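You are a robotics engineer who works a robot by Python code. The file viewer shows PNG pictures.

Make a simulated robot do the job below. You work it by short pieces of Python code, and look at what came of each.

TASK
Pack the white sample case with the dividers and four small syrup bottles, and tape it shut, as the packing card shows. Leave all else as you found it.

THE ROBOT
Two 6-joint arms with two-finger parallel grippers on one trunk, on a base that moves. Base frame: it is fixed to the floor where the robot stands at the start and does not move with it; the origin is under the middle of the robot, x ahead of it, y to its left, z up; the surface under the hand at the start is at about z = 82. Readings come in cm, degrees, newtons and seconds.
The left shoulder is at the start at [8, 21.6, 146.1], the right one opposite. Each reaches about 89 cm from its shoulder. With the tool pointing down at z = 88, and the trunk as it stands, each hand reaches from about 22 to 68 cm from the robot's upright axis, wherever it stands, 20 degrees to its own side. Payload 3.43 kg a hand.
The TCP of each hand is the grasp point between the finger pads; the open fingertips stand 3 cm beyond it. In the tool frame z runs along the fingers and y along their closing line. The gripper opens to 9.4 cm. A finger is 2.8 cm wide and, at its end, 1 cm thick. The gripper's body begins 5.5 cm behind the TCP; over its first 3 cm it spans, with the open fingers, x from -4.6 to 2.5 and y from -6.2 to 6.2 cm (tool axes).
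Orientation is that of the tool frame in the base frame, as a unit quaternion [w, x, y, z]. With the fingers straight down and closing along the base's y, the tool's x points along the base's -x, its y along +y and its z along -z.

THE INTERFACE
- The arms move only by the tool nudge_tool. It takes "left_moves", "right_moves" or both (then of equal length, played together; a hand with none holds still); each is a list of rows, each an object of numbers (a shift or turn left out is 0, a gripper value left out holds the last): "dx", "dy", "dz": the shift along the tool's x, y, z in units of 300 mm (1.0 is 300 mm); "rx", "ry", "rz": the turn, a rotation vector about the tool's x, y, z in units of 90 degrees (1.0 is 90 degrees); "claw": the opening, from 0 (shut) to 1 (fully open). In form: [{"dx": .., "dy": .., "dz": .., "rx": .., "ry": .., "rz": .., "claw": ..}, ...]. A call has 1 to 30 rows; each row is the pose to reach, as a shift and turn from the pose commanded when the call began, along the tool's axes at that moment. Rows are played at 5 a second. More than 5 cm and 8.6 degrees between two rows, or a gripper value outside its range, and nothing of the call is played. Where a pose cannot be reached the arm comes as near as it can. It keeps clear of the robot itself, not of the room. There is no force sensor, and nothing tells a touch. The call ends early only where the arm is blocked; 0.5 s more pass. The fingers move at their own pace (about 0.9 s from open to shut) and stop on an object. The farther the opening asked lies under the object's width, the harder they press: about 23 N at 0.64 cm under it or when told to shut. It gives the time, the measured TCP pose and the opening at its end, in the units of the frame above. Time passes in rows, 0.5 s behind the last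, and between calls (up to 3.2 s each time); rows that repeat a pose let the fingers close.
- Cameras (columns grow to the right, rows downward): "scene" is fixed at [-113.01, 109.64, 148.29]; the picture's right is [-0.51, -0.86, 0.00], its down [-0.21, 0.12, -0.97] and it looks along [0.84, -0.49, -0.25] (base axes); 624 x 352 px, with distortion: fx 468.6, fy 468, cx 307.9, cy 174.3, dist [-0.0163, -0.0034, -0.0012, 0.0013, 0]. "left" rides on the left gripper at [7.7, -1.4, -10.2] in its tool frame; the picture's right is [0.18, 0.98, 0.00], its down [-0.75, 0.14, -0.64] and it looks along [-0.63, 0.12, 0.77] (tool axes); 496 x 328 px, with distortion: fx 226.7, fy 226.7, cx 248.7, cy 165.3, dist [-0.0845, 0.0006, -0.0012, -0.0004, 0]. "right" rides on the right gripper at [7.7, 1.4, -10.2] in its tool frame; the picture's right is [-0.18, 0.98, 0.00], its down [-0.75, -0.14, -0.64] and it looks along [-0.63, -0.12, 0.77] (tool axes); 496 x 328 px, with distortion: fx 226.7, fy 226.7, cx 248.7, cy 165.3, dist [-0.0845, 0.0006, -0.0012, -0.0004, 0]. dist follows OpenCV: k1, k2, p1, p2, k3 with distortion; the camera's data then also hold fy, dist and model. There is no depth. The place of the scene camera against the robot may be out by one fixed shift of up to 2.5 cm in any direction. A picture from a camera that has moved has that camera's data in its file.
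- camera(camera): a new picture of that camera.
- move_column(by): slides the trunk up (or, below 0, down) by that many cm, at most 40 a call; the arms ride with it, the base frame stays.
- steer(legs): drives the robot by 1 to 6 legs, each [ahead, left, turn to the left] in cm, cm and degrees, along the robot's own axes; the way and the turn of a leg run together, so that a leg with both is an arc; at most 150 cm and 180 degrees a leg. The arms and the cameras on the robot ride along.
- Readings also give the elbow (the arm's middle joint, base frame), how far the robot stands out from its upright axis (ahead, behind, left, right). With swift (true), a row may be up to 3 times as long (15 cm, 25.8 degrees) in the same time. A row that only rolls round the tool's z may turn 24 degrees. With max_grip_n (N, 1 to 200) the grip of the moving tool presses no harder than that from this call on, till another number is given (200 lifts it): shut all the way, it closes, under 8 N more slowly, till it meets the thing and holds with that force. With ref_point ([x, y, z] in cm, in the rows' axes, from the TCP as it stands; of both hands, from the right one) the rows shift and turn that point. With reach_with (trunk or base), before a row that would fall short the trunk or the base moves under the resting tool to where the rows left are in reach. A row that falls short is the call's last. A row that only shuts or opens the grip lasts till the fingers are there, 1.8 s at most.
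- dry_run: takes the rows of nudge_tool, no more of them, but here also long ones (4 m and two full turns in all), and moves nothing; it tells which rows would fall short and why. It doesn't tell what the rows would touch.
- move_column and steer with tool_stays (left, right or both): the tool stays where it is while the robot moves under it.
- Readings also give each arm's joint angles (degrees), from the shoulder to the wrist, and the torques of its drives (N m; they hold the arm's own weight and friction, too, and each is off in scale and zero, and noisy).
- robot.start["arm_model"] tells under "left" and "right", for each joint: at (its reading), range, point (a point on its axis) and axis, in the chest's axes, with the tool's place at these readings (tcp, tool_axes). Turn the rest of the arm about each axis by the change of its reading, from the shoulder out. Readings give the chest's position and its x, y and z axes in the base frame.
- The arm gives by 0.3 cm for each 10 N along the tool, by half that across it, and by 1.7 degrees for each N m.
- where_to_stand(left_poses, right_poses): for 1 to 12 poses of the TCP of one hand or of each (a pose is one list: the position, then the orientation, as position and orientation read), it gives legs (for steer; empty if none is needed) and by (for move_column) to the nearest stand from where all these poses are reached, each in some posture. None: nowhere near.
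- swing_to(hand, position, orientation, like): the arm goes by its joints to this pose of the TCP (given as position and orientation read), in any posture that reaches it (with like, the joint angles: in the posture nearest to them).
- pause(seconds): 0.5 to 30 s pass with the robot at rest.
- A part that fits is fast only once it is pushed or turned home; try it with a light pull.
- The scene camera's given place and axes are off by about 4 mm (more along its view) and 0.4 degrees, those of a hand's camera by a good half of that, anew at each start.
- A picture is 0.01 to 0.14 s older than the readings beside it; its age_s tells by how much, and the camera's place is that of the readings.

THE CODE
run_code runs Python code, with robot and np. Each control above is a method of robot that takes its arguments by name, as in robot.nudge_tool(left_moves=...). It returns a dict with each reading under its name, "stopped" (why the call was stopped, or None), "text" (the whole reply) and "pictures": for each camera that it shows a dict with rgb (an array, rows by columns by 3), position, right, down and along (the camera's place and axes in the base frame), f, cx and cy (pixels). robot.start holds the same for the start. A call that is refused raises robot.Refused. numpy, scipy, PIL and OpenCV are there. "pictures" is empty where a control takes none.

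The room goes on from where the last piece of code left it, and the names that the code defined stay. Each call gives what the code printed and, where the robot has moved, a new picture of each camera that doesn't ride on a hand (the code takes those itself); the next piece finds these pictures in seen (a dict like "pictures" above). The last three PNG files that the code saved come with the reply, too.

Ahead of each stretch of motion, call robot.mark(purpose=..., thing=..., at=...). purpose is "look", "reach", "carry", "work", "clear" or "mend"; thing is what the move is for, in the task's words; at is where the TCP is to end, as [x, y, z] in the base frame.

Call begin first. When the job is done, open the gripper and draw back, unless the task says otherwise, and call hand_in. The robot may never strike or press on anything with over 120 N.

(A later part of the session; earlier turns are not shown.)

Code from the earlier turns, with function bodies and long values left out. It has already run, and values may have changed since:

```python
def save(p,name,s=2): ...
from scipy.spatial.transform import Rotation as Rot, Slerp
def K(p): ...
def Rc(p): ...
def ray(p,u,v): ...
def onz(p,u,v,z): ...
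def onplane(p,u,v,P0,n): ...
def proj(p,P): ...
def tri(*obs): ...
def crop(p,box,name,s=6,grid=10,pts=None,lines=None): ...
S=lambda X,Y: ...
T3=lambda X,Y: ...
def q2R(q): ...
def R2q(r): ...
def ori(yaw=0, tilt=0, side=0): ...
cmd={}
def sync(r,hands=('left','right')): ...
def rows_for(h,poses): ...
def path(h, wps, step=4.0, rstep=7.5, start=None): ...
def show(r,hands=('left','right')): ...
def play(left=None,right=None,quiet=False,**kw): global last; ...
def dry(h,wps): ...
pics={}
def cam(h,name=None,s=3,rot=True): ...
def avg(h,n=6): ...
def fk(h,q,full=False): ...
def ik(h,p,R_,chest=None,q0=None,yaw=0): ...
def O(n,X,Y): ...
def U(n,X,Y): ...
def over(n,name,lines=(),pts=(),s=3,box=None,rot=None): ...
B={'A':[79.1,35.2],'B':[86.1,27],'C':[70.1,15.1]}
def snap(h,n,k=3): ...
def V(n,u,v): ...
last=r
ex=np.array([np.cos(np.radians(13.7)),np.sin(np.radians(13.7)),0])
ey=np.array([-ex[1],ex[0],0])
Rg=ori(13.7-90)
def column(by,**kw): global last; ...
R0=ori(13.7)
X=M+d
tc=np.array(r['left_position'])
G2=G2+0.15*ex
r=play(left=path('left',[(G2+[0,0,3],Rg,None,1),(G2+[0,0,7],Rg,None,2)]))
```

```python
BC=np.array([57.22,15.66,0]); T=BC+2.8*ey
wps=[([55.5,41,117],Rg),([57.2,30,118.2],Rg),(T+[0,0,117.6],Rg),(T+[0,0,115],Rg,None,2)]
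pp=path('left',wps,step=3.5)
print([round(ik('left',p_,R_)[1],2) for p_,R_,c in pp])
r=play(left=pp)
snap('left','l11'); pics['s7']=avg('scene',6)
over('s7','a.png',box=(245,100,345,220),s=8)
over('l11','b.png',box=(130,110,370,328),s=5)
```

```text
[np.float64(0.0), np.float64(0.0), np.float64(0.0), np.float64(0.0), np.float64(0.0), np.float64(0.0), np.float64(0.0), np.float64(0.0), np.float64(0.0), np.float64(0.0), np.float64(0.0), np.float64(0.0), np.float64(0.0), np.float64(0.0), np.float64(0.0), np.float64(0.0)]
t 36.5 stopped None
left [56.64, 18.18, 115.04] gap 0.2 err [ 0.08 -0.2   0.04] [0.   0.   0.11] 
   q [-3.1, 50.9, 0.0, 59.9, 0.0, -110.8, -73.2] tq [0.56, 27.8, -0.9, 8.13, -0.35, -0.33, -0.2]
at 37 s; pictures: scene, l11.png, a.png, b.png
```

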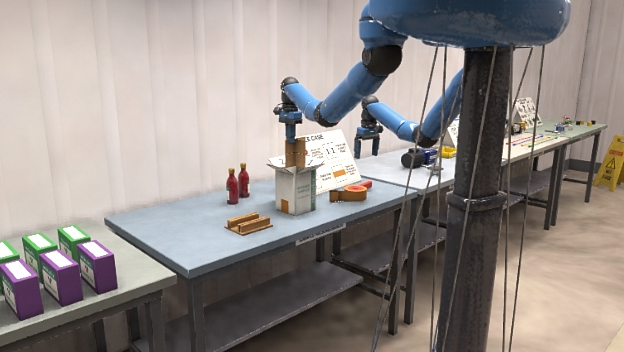

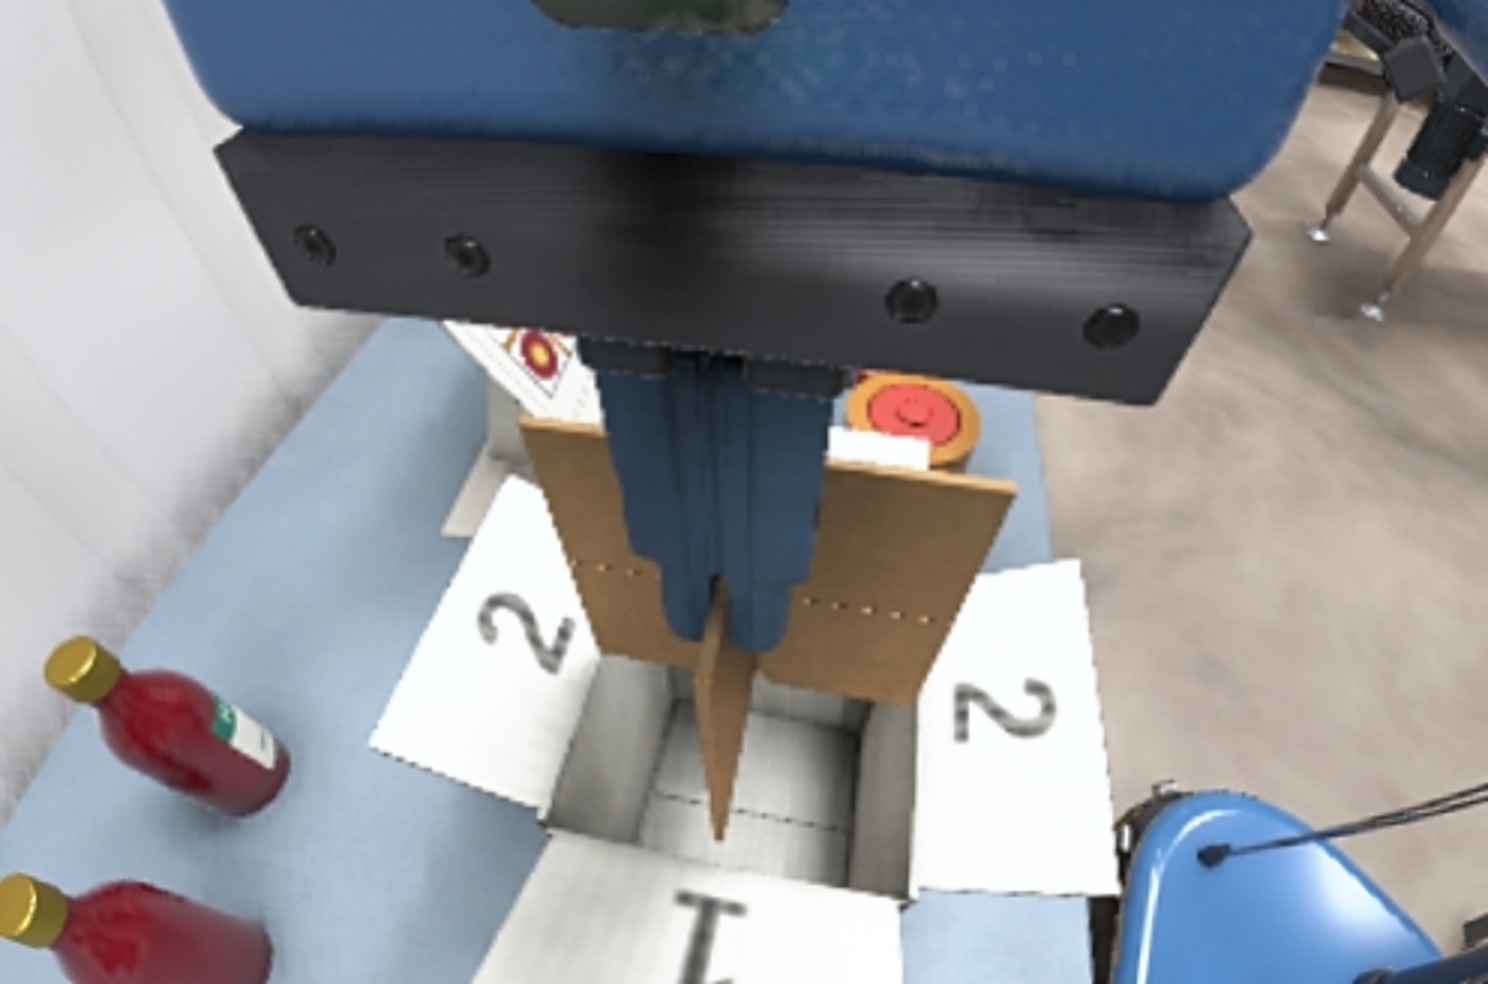

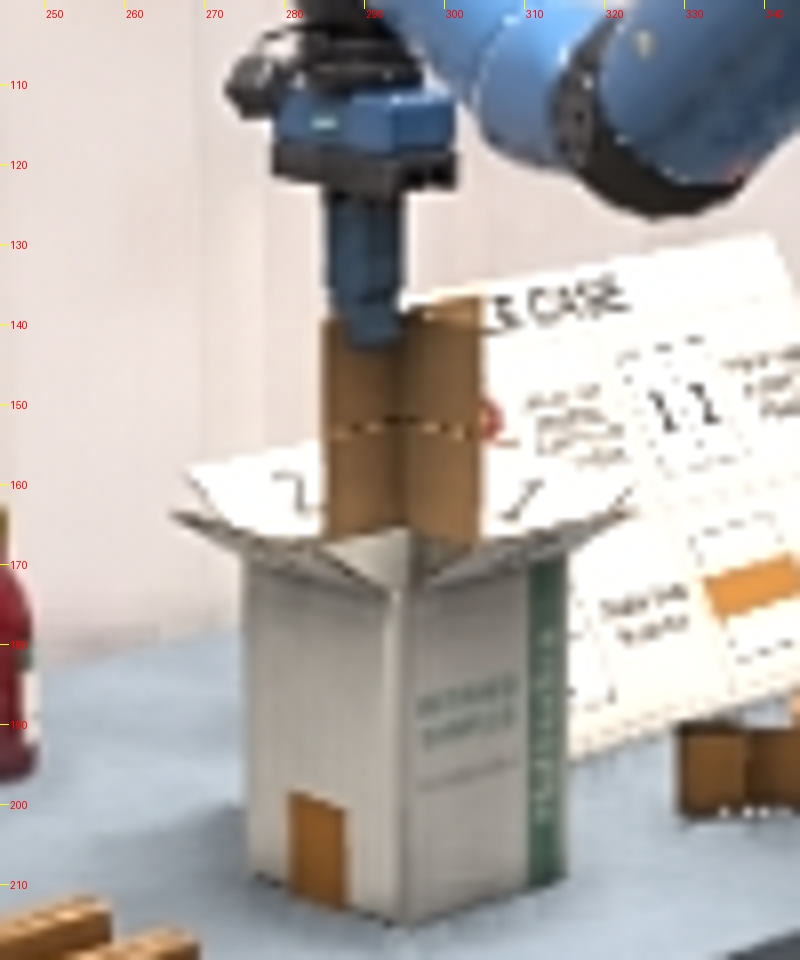

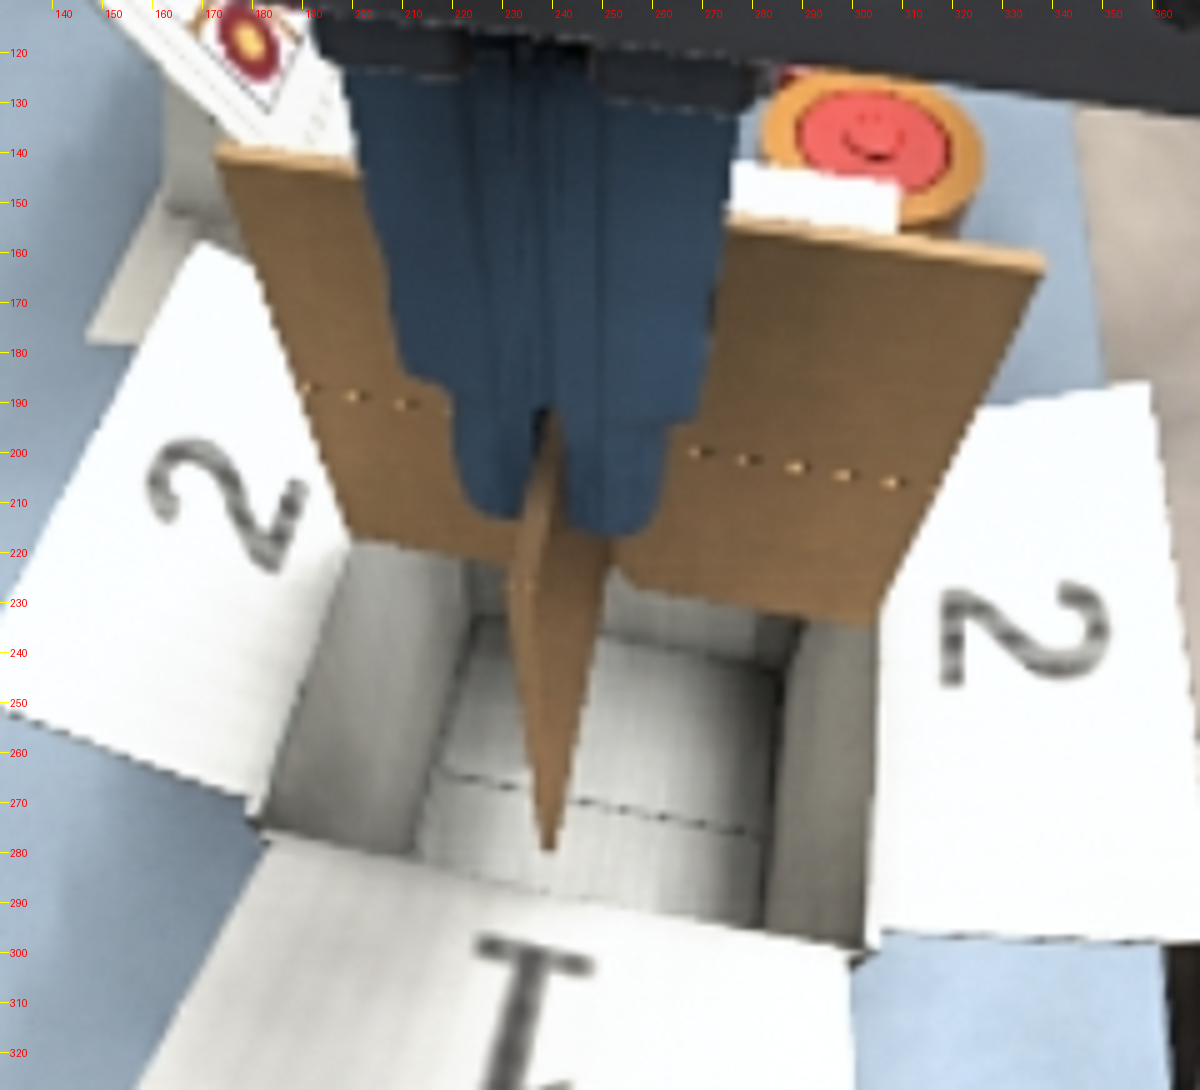

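```python
def bx(Pt): 
    d=np.array(Pt)-BC; return np.array([d@ex,d@ey,d[2]])
for n,(u,v,z) in dict(xl=(199.3,217.3,102),xr=(303.5,235,102),near=(239.3,279.7,102),xtl=(172.5,139.7,114),xtr=(338,162.5,114),ntop=(233.5,225.5,114),
   far1=(199.5,218,100.3),far2=(181.5,272,100.3),nr1=(305.5,232,100.3),nr2=(303,297,100.3),l1=(183,277,100),l2=(300,299.5,100),
   seam1=(217,263.7,82.8),seam2=(282,277,82.8),fl1=(224,232,82.8),fl2=(286.5,244,82.8),fe1=(212,281,82.8),fe2=(281,295,82.8)).items():
    print(n,bx(onz(*V('l11',u,v),z)))
print(bx(last['left_position']))
over('l11','a.png',box=(170,205,320,310),s=9)
```

```text
xl [  5.73   0.28 102.  ]
xr [ -5.79   0.21 102.  ]
near [  0.03   5.78 102.  ]
xtl [  5.76   0.18 114.  ]
xtr [ -5.69   0.17 114.  ]
ntop [  0.07   5.64 114.  ]
far1 [  6.21  -0.38 100.3 ]
far2 [  6.19   5.89 100.3 ]
nr1 [ -6.32  -0.95 100.3 ]
nr2 [ -6.33   5.91 100.3 ]
l1 [  5.96   6.28 100.  ]
l2 [ -6.11   6.13 100.  ]
seam1 [ 5.79  0.02 82.8 ]
seam2 [-5.92  0.12 82.8 ]
fl1 [ 6.01 -6.06 82.8 ]
fl2 [-6.19 -5.91 82.8 ]
fe1 [ 5.89  3.02 82.8 ]
fe2 [-6.04  3.02 82.8 ]
[  0.03   2.59 115.04]
at 37 s; pictures: a.png
```

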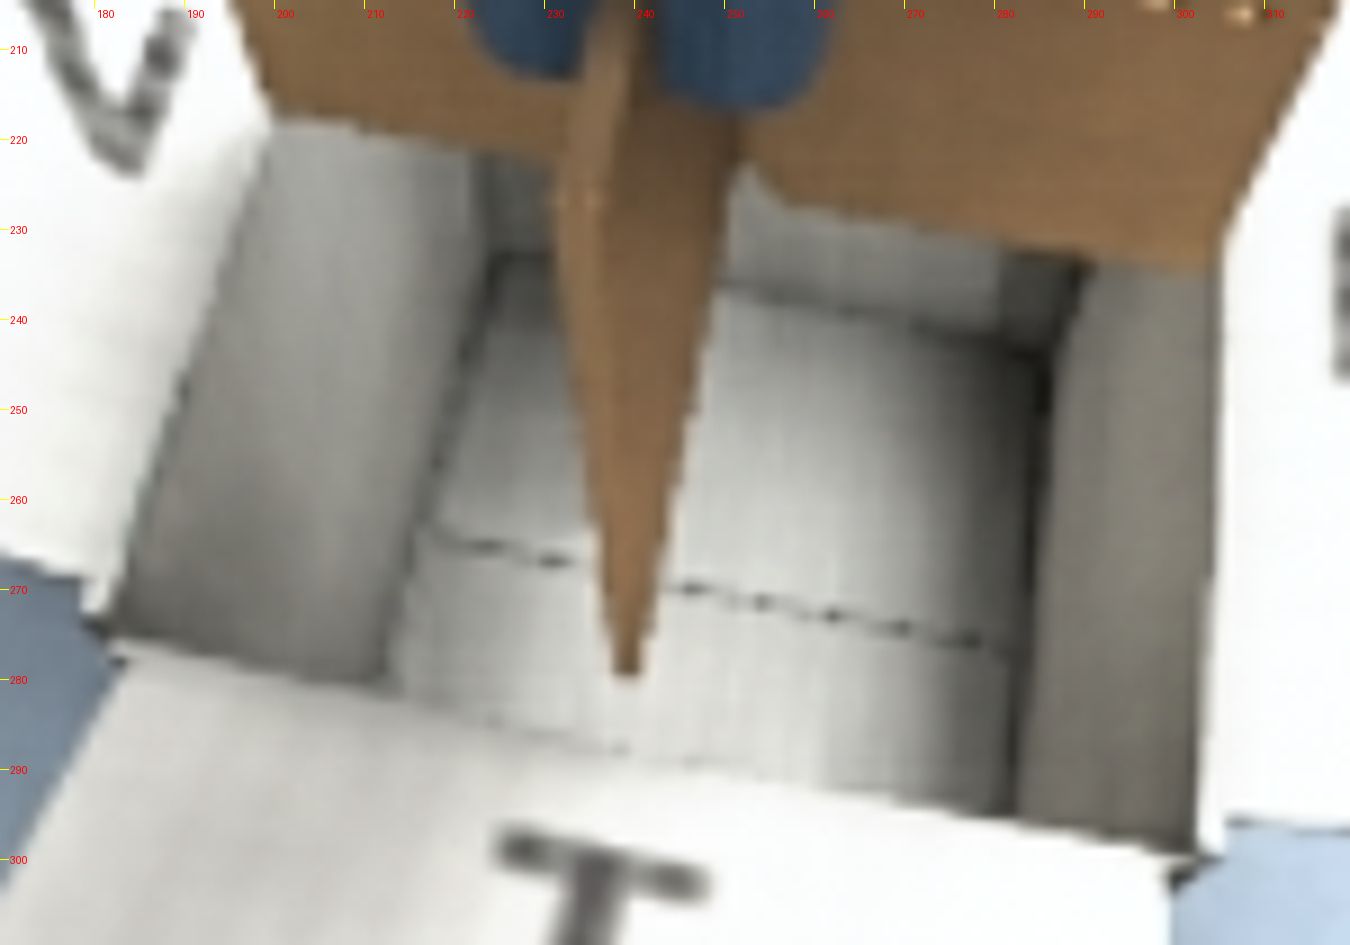

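```python
T=cmd['left'][0]*[1,1,0]-0.03*ex+0.05*ey
r=play(left=path('left',[(T+[0,0,111.5],Rg,None,0.9),(T+[0,0,106],Rg,None,2)]))
snap('left','l12')
over('l12','a.png',box=(130,110,370,328),s=5)
```

```text
t 38.5 stopped None
left [56.6, 18.33, 105.88] gap 0.2 err [ 0.08 -0.09 -0.12] [0.   0.   0.11] 
   q [-3.1, 48.3, 0.0, 48.4, 0.0, -96.7, -73.2] tq [0.71, 27.11, -0.75, 8.31, -0.33, -0.3, -0.18]
at 39 s; pictures: scene, l12.png, a.png
```

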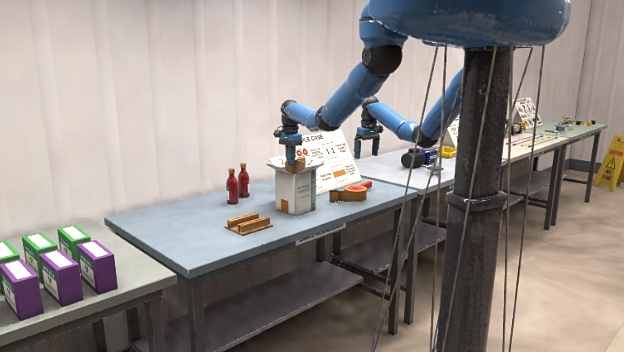

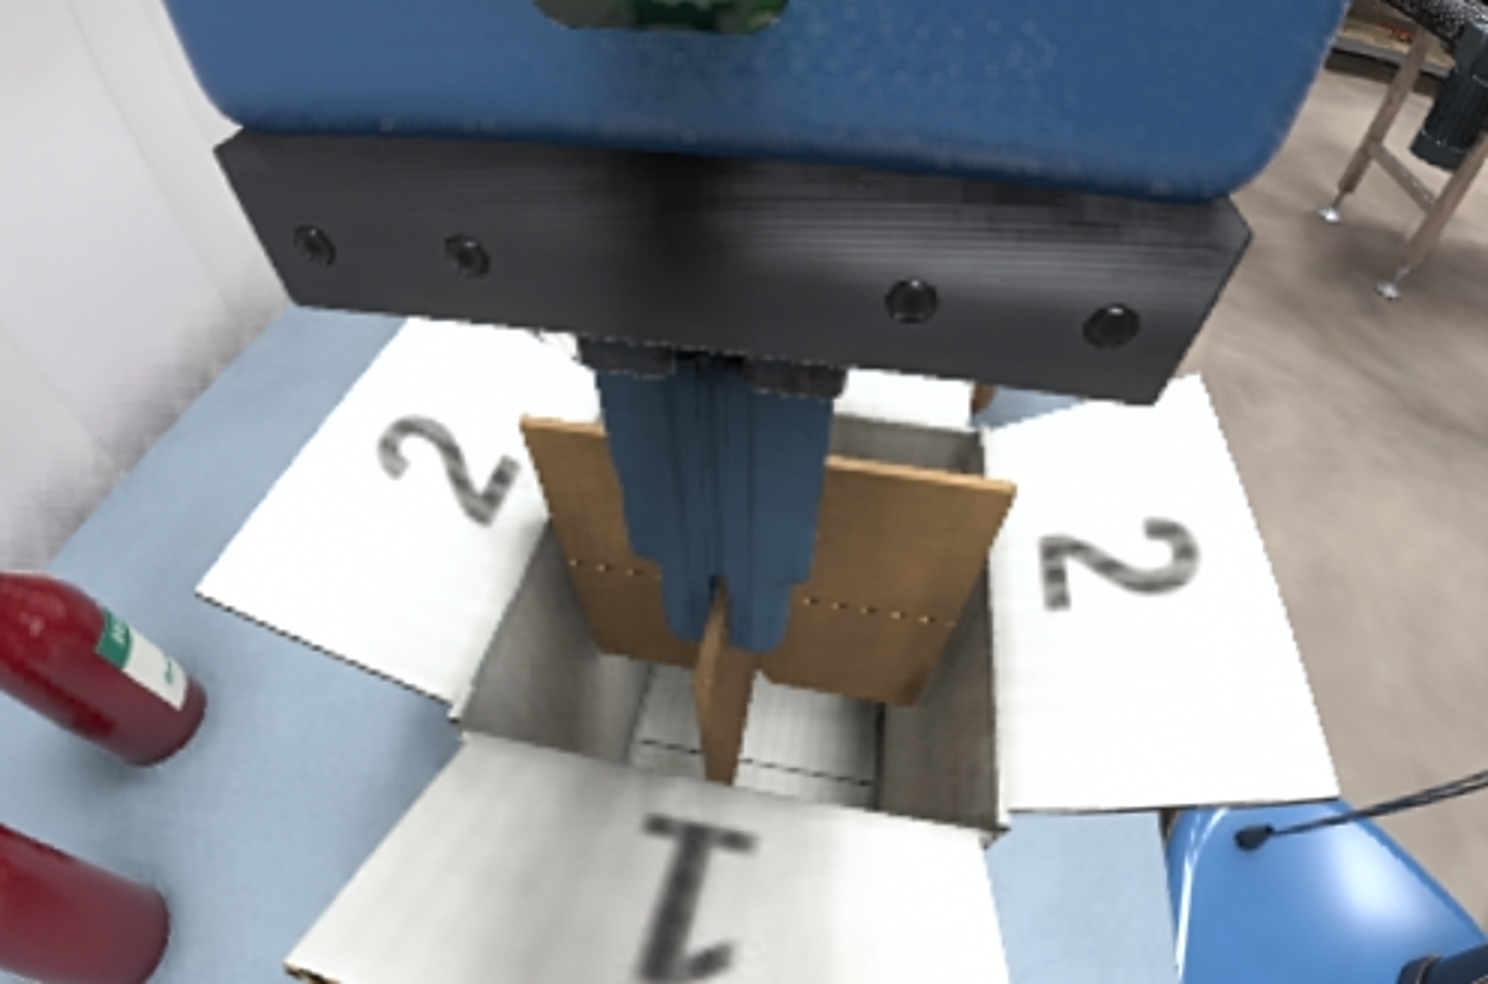

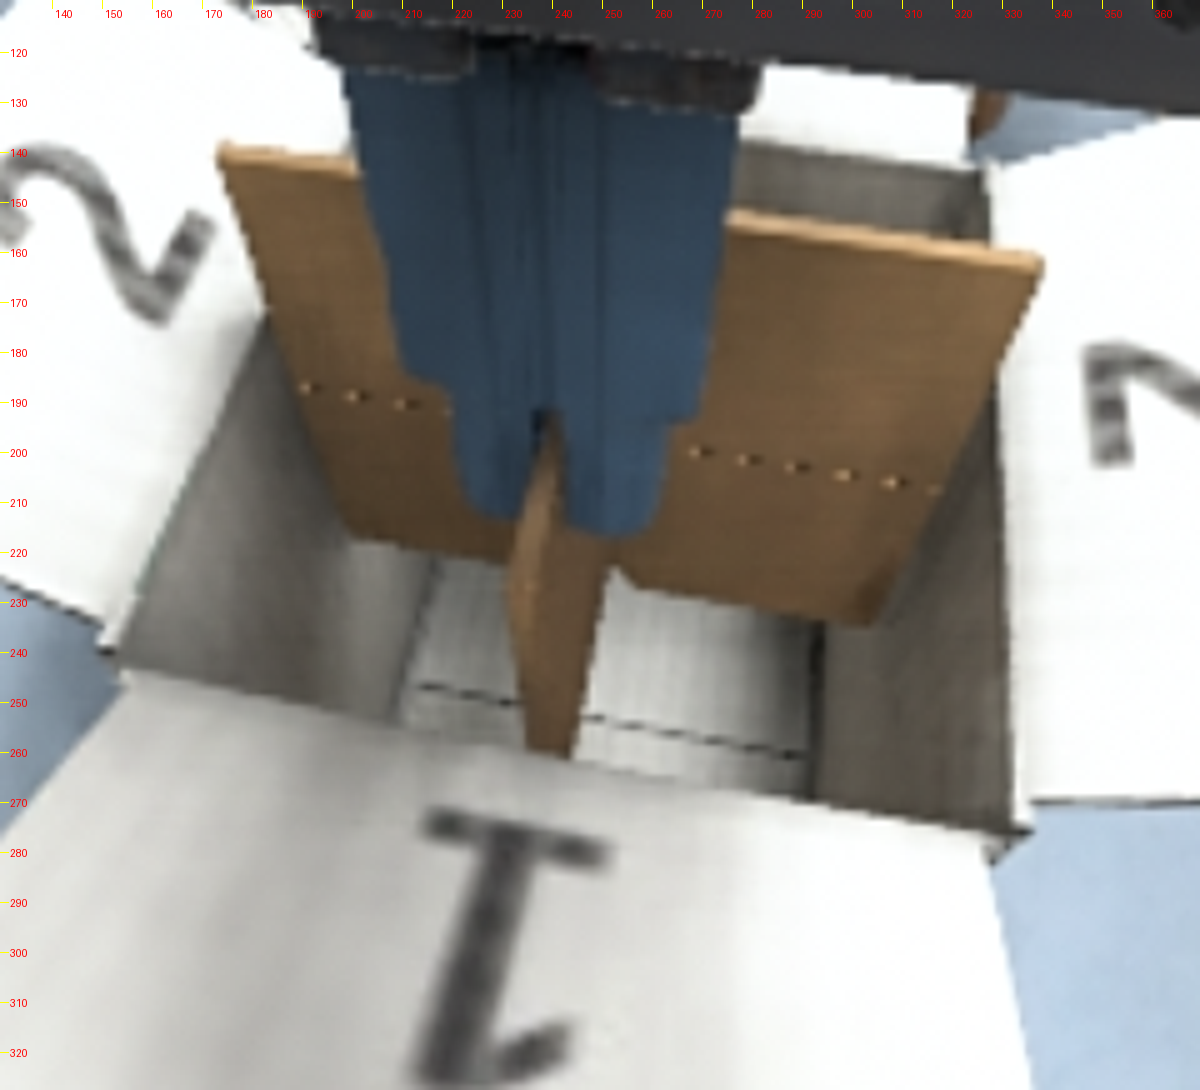

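```python
column(-4)
r=play(left=path('left',[(T+[0,0,97.2],Rg,None,2),(T+[0,0,95.85],Rg,None,0.7)]))
snap('left','l13')
robot.mark(purpose='clear',thing='crossed dividers',at=(T+[0,0,109]).tolist())
r=play(left=[(T+[0,0,95.85],Rg,0.22)]+path('left',[(T+[0,0,99],Rg,0.22,1.6),(T+[0,0,109],Rg,0.6,3.5)]))
snap('left','l14');
```

```text
chest [-12.77, 0.08, 143.76] None
t 41.0 stopped None
left [56.61, 18.39, 95.98] gap 0.2 err [ 0.09 -0.03  0.13] [ 0.02 -0.16  0.11] 
   q [-3.1, 50.8, 0.0, 32.7, 0.0, -83.4, -73.2] tq [0.78, 24.79, -0.91, 6.69, -0.41, -0.29, -0.14]
t 43.3 stopped None
left [56.76, 18.36, 108.77] gap 5.6 err [ 0.24 -0.06 -0.23] [-0.03 -0.41  0.11] 
   q [-3.0, 50.1, 0.0, 57.4, 0.0, -107.2, -73.3] tq [0.36, 28.03, -0.86, 7.59, -0.31, -0.17, -0.19]
at 43 s; pictures: scene, l13.png, l14.png
```

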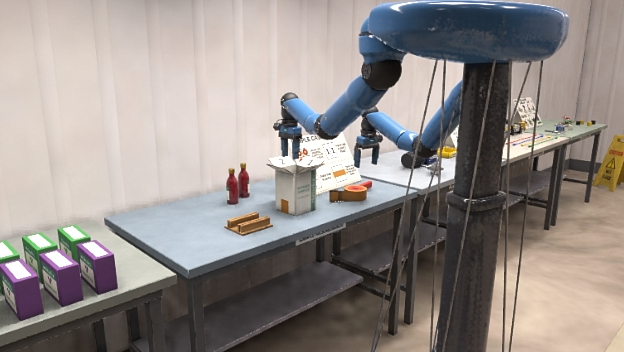

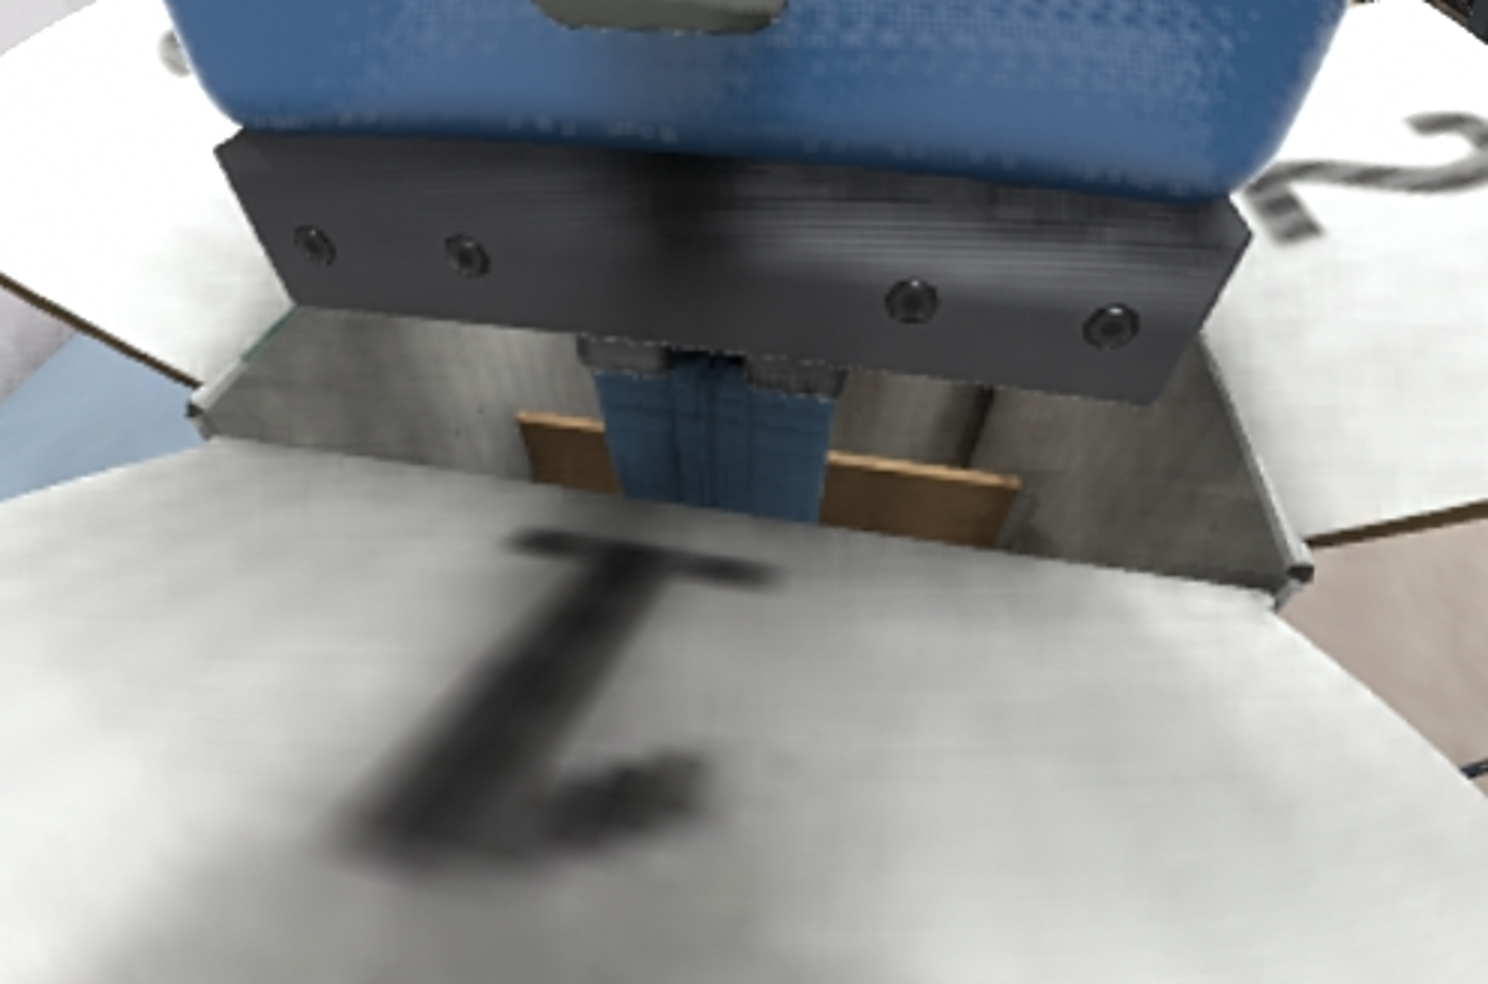

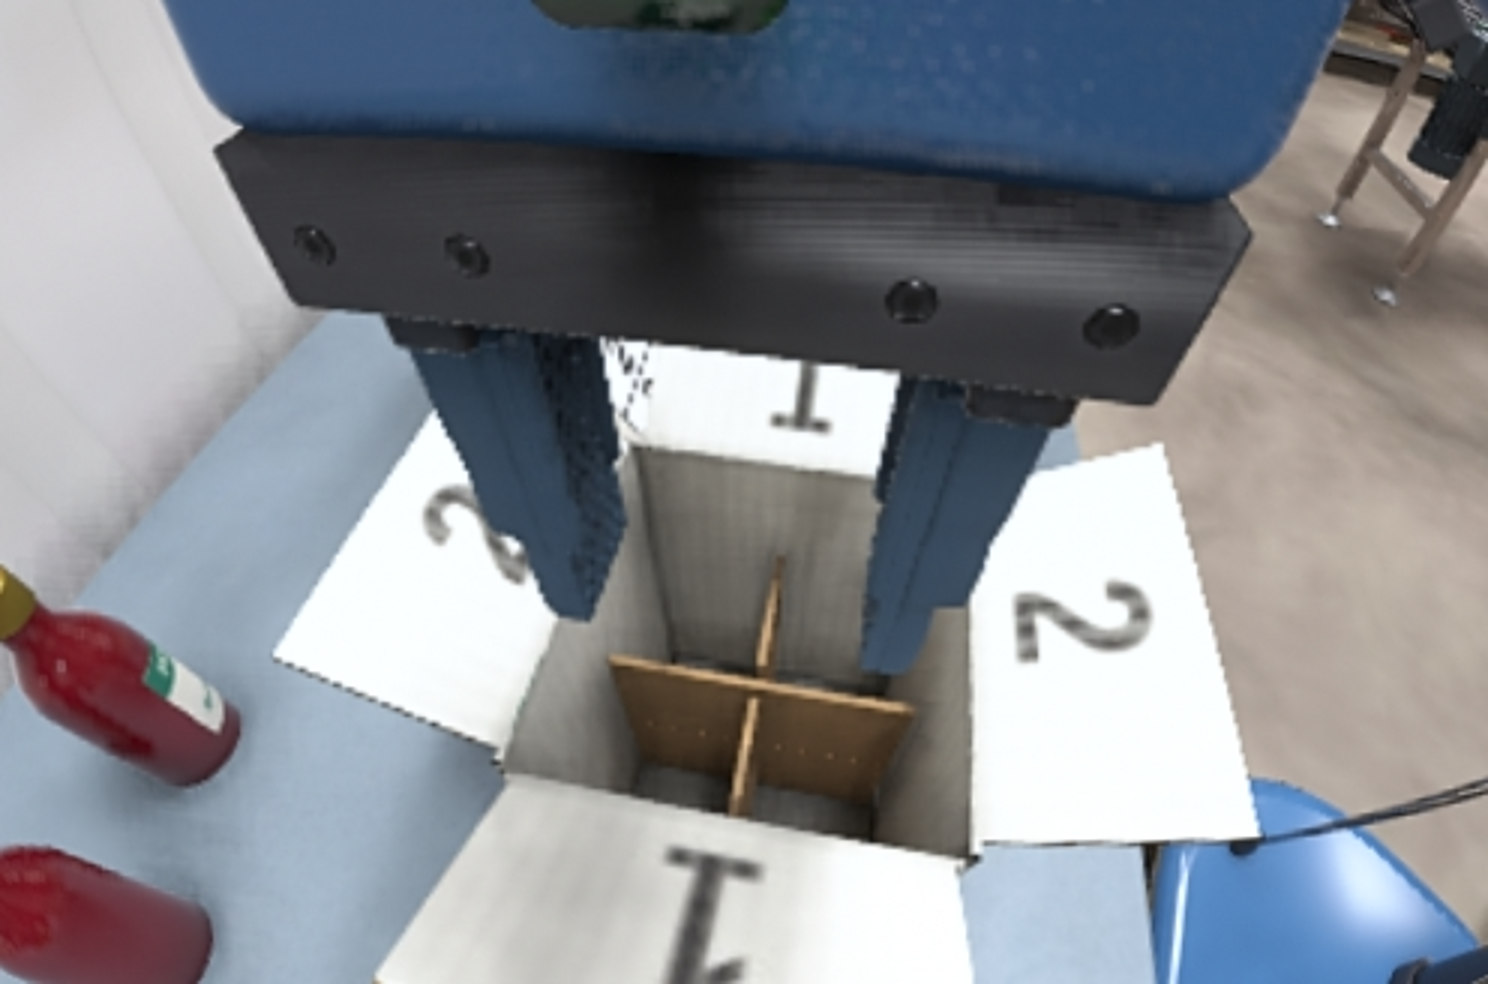

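```python
for n,obs in dict(
 A=[O('l2',209,270),O('l4',134,96),O('l9',133,197),O('l10',146,217),O('l11',12,905),O('r2',217,583)],
 B=[O('l9',197,113),O('l11',71,663),O('r1',111,659),O('r4',20,392),O('r5',123,282)],
 C=[O('r4',22,600),O('r1',44,787),O('r5',161,402)],
 ).items():
    X_,e=tri(*obs); print(n,X_,e,bx(X_)); B[n]=X_
def bottle_lines(c,ztop,rb=2.65,rc=1.3,z0=82.3):
    L_=[]
    for r_,z in ((rb,z0),(rb,z0+9),(rc,ztop),(rc,ztop-1.8)):
        a=np.linspace(0,2*np.pi,17); Q=np.c_[c[0]+r_*np.cos(a),c[1]+r_*np.sin(a),np.full(17,z)]
        L_+=[(Q[i],Q[i+1]) for i in range(16)]
    return L_
bl=sum([bottle_lines(B[k],B[k][2]) for k in 'ABC'],[])
over('l4','a.png',bl,box=(20,15,140,155),s=7)
over('l11','b.png',bl,box=(0,200,110,328),s=8)
over('r4','c.png',bl,box=(0,115,110,275),s=6)
for dz in (-2,-3,-4,-5,-7):
    ch=[0,0,150.8+dz]
    lo=[d for d in np.arange(50,70,.5) if ik('left',[8+d,21.6,98.8],ori(0),chest=ch,q0=[0,45,0,45,0,-90,0])[1]<.02]
    hi=[d for d in np.arange(50,70,.5) if ik('left',[8+d,21.6,121.3],ori(0),chest=ch,q0=[0,45,0,45,0,-90,0])[1]<.02]
    mid=[d for d in np.arange(50,70,.5) if ik('left',[8+d,21.6,117],ori(0),chest=ch,q0=[0,45,0,45,0,-90,0])[1]<.02]
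    print(dz,max(lo),(min(hi),max(hi)),(min(mid),max(mid)))
```

```text
A [79.74 36.16 98.05] [0.17 0.13 0.03 0.16 0.21 0.56] [26.73 14.58 98.05]
B [86.66 27.61 97.89] [0.16 0.3  0.34 0.19 0.12] [31.43  4.63 97.89]
C [69.65 14.8  98.41] [0.16 0.27 0.26] [11.88 -3.78 98.41]
-2 61.5 (np.float64(62.5), np.float64(68.0)) (np.float64(60.0), np.float64(67.0))
-3 62.0 (np.float64(63.0), np.float64(68.0)) (np.float64(60.5), np.float64(67.5))
-4 62.5 (np.float64(63.5), np.float64(68.0)) (np.float64(61.5), np.float64(67.5))
-5 63.0 (np.float64(64.0), np.float64(68.0)) (np.float64(62.0), np.float64(67.5))
-7 63.5 (np.float64(65.0), np.float64(68.0)) (np.float64(63.0), np.float64(68.0))
at 43 s; pictures: a.png, b.png, c.png
```

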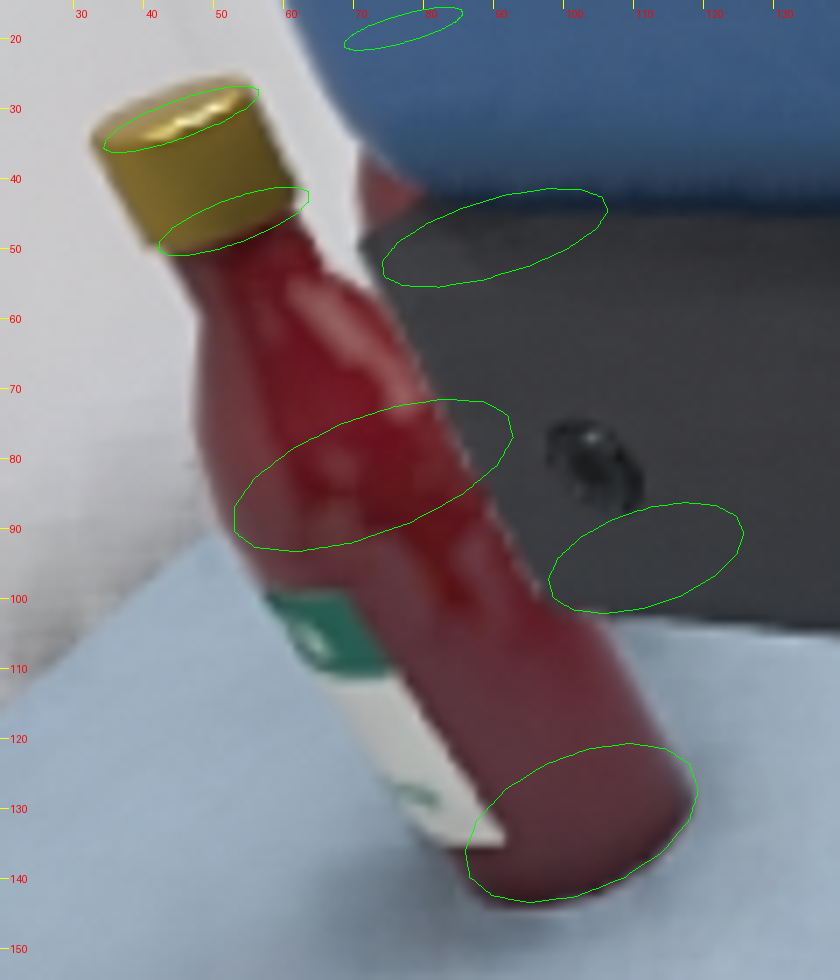

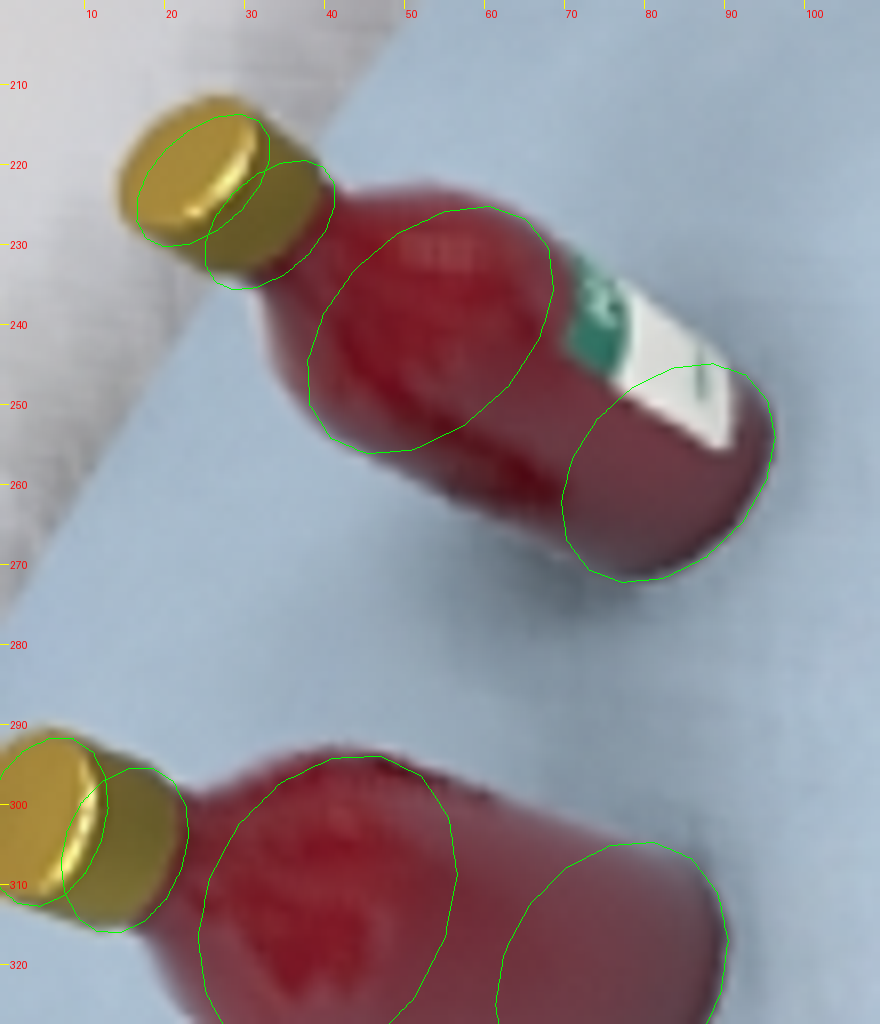

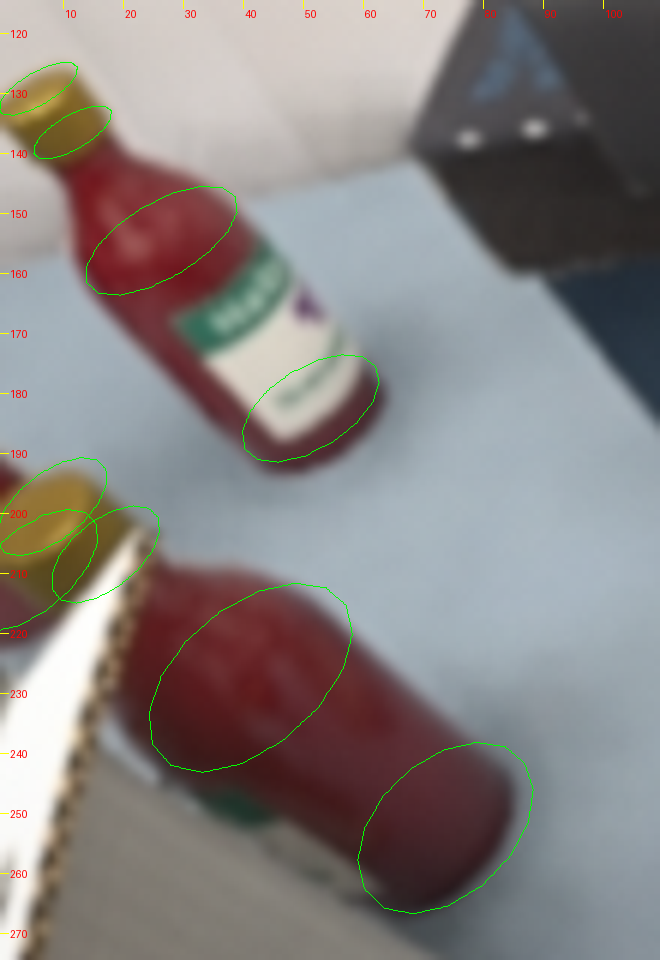

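```python
def drive(a,l=0,t=0,**kw):
    global last
    old=last
    r=robot.steer(legs=[[float(a),float(l),float(t)]],**kw); last=r
    st=kw.get('tool_stays')
    for h in cmd:
        if st in (h,'both'): continue
        # blend the reading with the joint model
        T_,A_=fk(h,r[h+'_joint angles']); Ca=np.array(r['chest axes']).T
        pm=np.array(r[h+'_position']); 
        dyaw=r['robot x, y, heading'][2]-old['robot x, y, heading'][2]
        cmd[h]=[pm,Rot.from_euler('z',dyaw,degrees=True)*cmd[h][1] if abs(t)>0 else cmd[h][1]]
    print('base',r['robot x, y, heading'],'chest',r['chest position'],r['stopped']); show(r); return r
for tl,dz in ((15,-7),(12,-7),(12,-4)):
    ch=[0,0,150.8+dz]; f=lambda z:[d for d in np.arange(50,76,.5) if ik('left',[8+d,21.6,z],ori(0,tl),chest=ch,q0=[0,45,0,45,0,-90,0])[1]<.02]
    print(tl,dz,max(f(98.8)),min(f(121.3)),min(f(117)))
robot.mark(purpose='reach',thing='small syrup bottle',at=[86.7,27.6,98.8])
r=drive(26)
snap('left','l15'); 
```

```text
15 -7 68.5 62.5 59.0
12 -7 67.5 63.5 60.5
12 -4 66.5 61.5 57.5
base [13.08, -0.18, -0.5] chest [13.38, -0.01, 143.62] None
t 46.5 stopped None
left [82.76, 18.19, 108.64] gap 5.6 err [0. 0. 0.] [ 0.09 -0.07 -0.21] 
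   q [-3.0, 50.2, 0.0, 57.1, 0.0, -107.1, -73.3] tq [0.76, 27.33, -0.75, 7.82, -0.31, -0.26, -0.19]
right [74.11, -15.41, 103.11] gap 9.4 err [0. 0. 0.] [ 0.12  0.01 -0.11] 
   q [-7.0, 30.0, 0.0, 83.9, -0.2, -109.8, 1.6] tq [-1.24, 17.47, -0.76, 7.28, -0.38, 0.17, 0.16]
at 46 s; pictures: scene, l15.png
```

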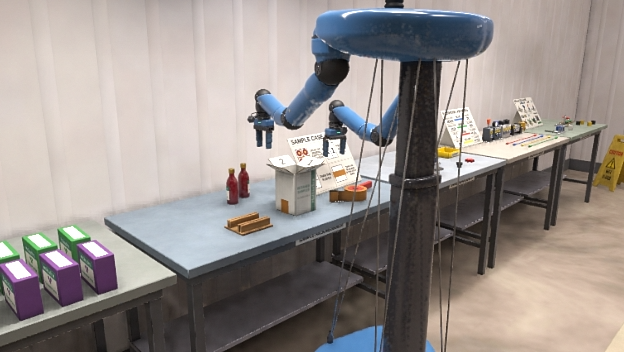

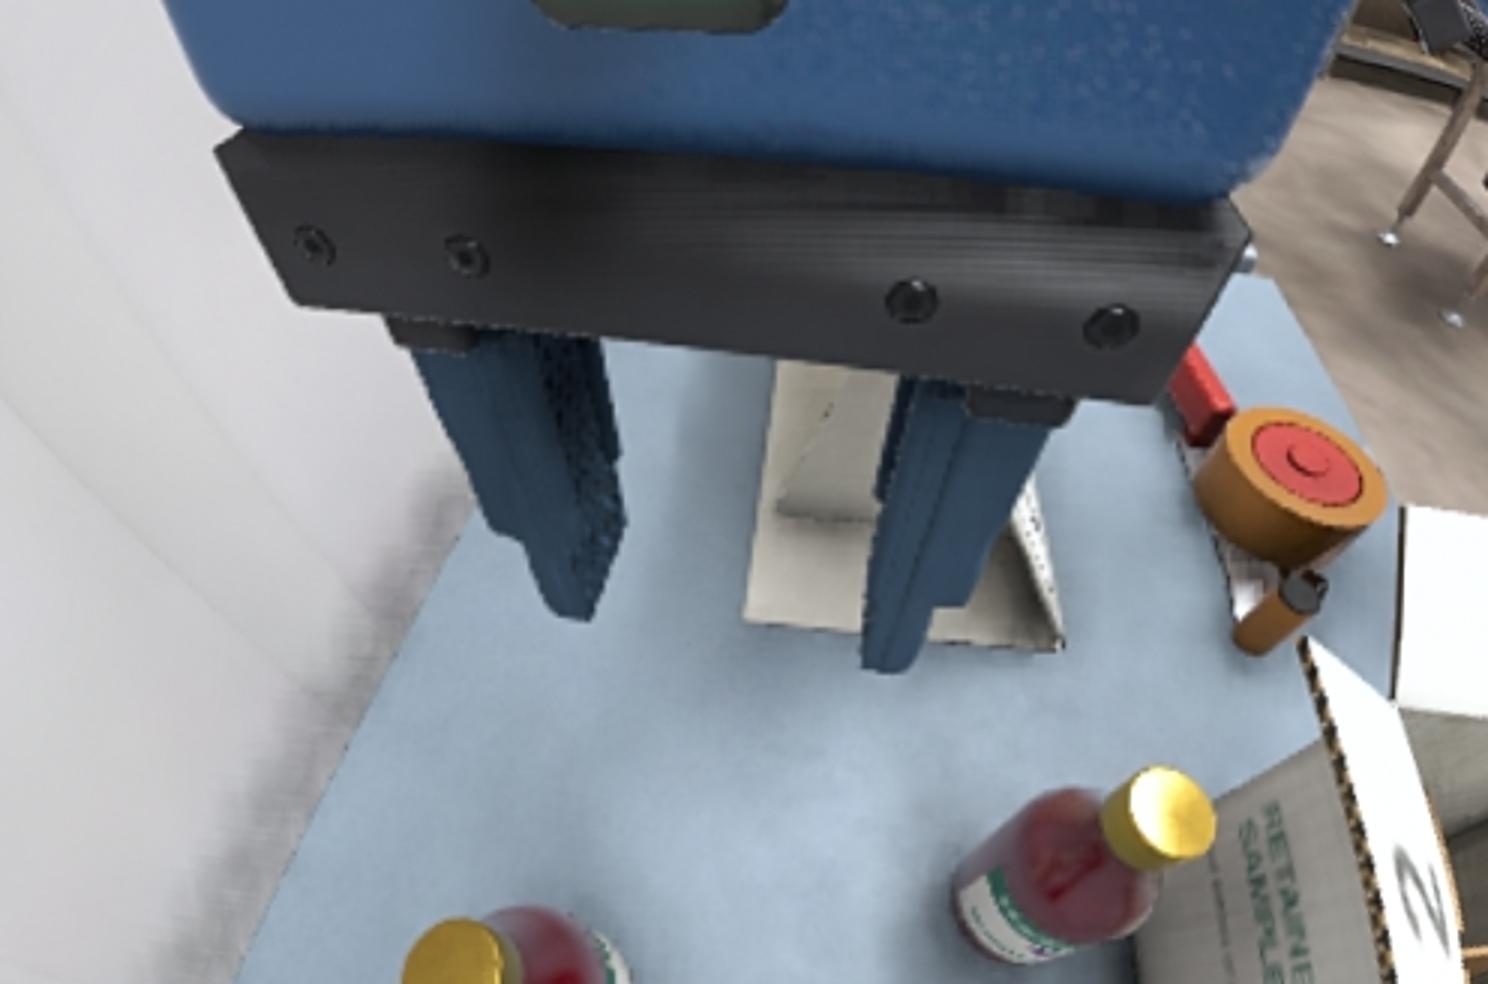

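```python
tgt=[85,21,109]; Rt=ori(-62,27)
print(ik('left',tgt,Rt))
robot.mark(purpose='look',thing='fourth small syrup bottle',at=tgt)
r=play(left=path('left',[(tgt,Rt,0.6)]))
snap('left','l16'); 
```

```text
(array([  7.38,  45.51,   0.  ,  62.61,  25.36, -97.2 , -63.7 ]), np.float64(1.797682538340073e-14))
t 48.1 stopped None
left [84.99, 21.18, 109.13] gap 5.6 err [-0.01  0.18  0.13] [-0.08  0.18 -0.2 ] 
   q [7.6, 46.1, 0.0, 61.6, 25.4, -97.0, -64.0] tq [0.26, 26.48, -0.68, 8.38, -0.06, -0.03, -0.22]
at 48 s; pictures: scene, l16.png
```

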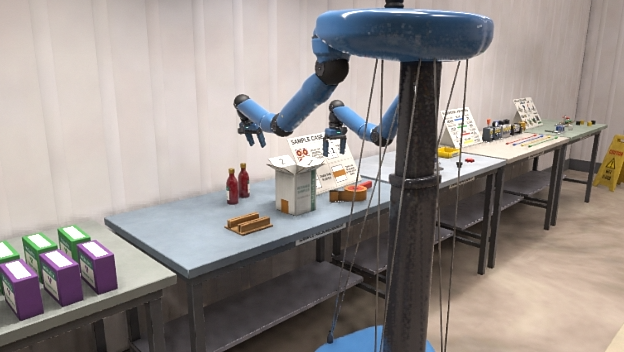

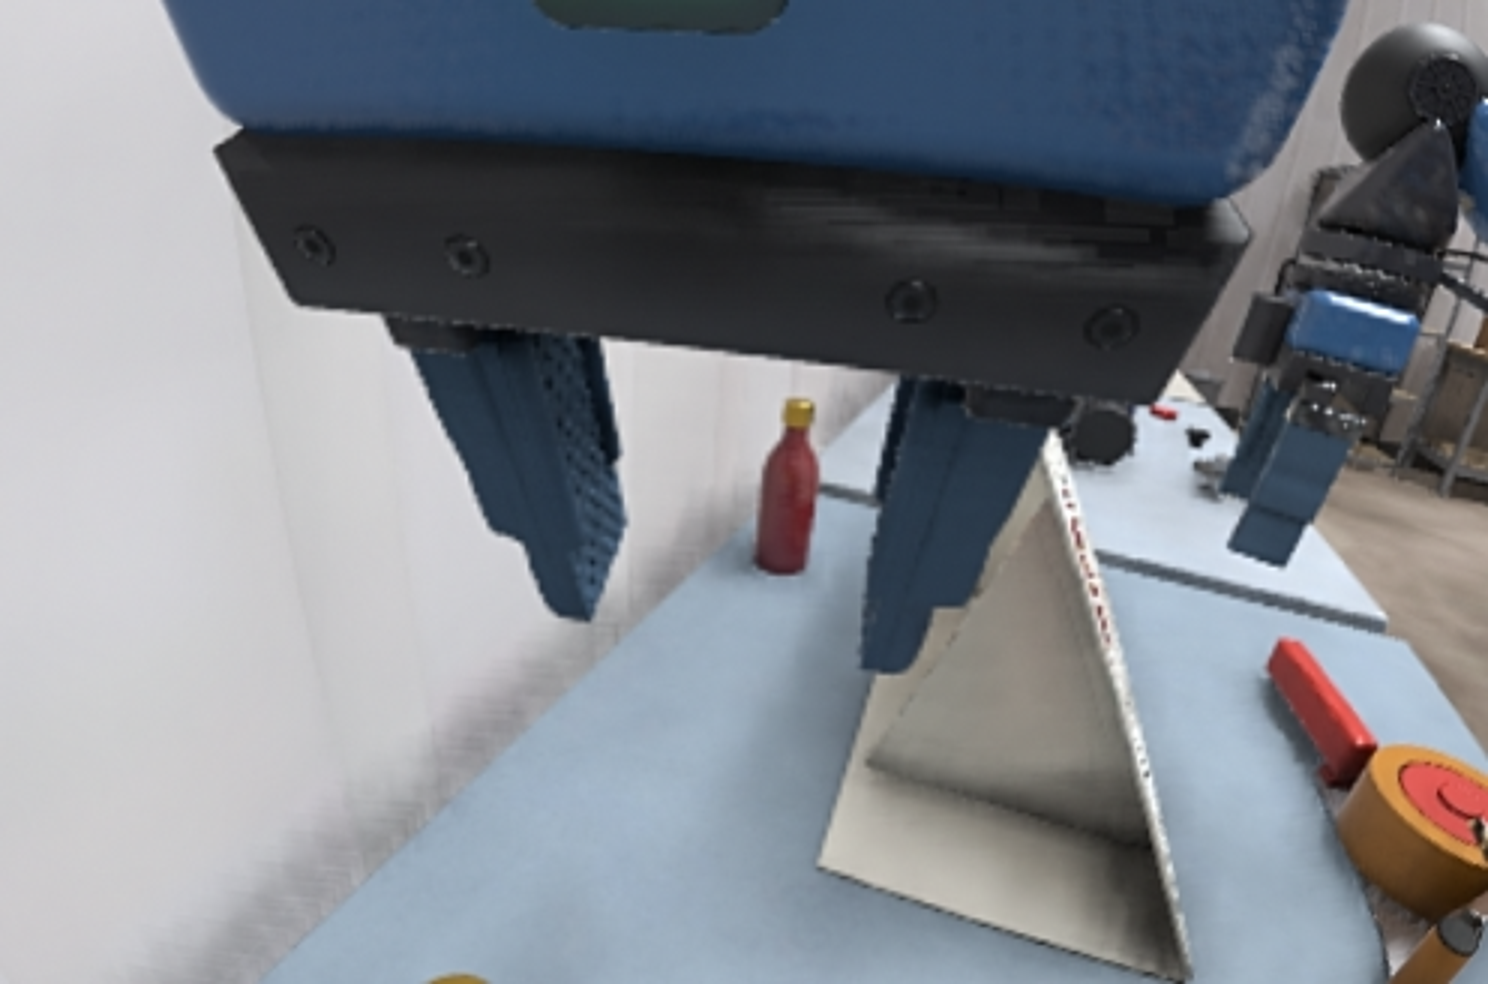

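```python
X_,e=tri(O('l16',799,402),O('r3',1245,322)); print(X_,e,bx(X_)); B['D']=X_
print(onz(*O('l16',780,574),82.2))
over('l16','a.png',bottle_lines(X_,X_[2]),box=(235,120,295,200),s=12)
for uv in ((258,984),(755,520),(822,492),(1405,645),(818,864),(1190,978)): print(uv,bx(onz(*O('l16',*uv),82.2)))
for uv in ((232,984),(470,520),(742,620),(1062,650)): print(uv,bx(onz(*O('l15',*uv),82.2)))
print('front edge',bx(onz(*O('r5',780,984),82.2)),bx(onz(*O('r5',1338,712),82.2)),bx(onz(*O('l10',1055,984),82.2)))
X_,e=tri(O('l15',1163,810),O('r4',22,600),O('r1',44,787)); print('C',X_,e,bx(X_))
print(bx(onz(*O('l15',1163,810),98.1)), onz(*O('l15',1163,810),98.1))
```

```text
[108.45 -19.18  98.04] [0.1 0.1] [ 41.52 -45.98  98.04]
[106.94 -17.    82.2 ]
(258, 984) [47.74  2.49 82.2 ]
(755, 520) [ 46.96 -52.74  82.2 ]
(822, 492) [ 42.98 -64.39  82.2 ]
(1405, 645) [-18.56 -62.72  82.2 ]
(818, 864) [ 27.91 -15.85  82.2 ]
(1190, 978) [  8.75 -17.32  82.2 ]
(232, 984) [47.84  8.25 82.2 ]
(470, 520) [ 47.53 -19.75  82.2 ]
(742, 620) [ 27.83 -15.69  82.2 ]
(1062, 650) [  8.67 -17.01  82.2 ]
front edge [-20.59 -27.8   82.2 ] [-20.31 -64.94  82.2 ] [-19.54  35.34  82.2 ]
C [70.16 15.7  97.75] [0.05 0.16 0.11] [12.58 -3.03 97.75]
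[12.81 -2.95 98.1 ] [70.36 15.83 98.1 ]
at 48 s; pictures: a.png
```

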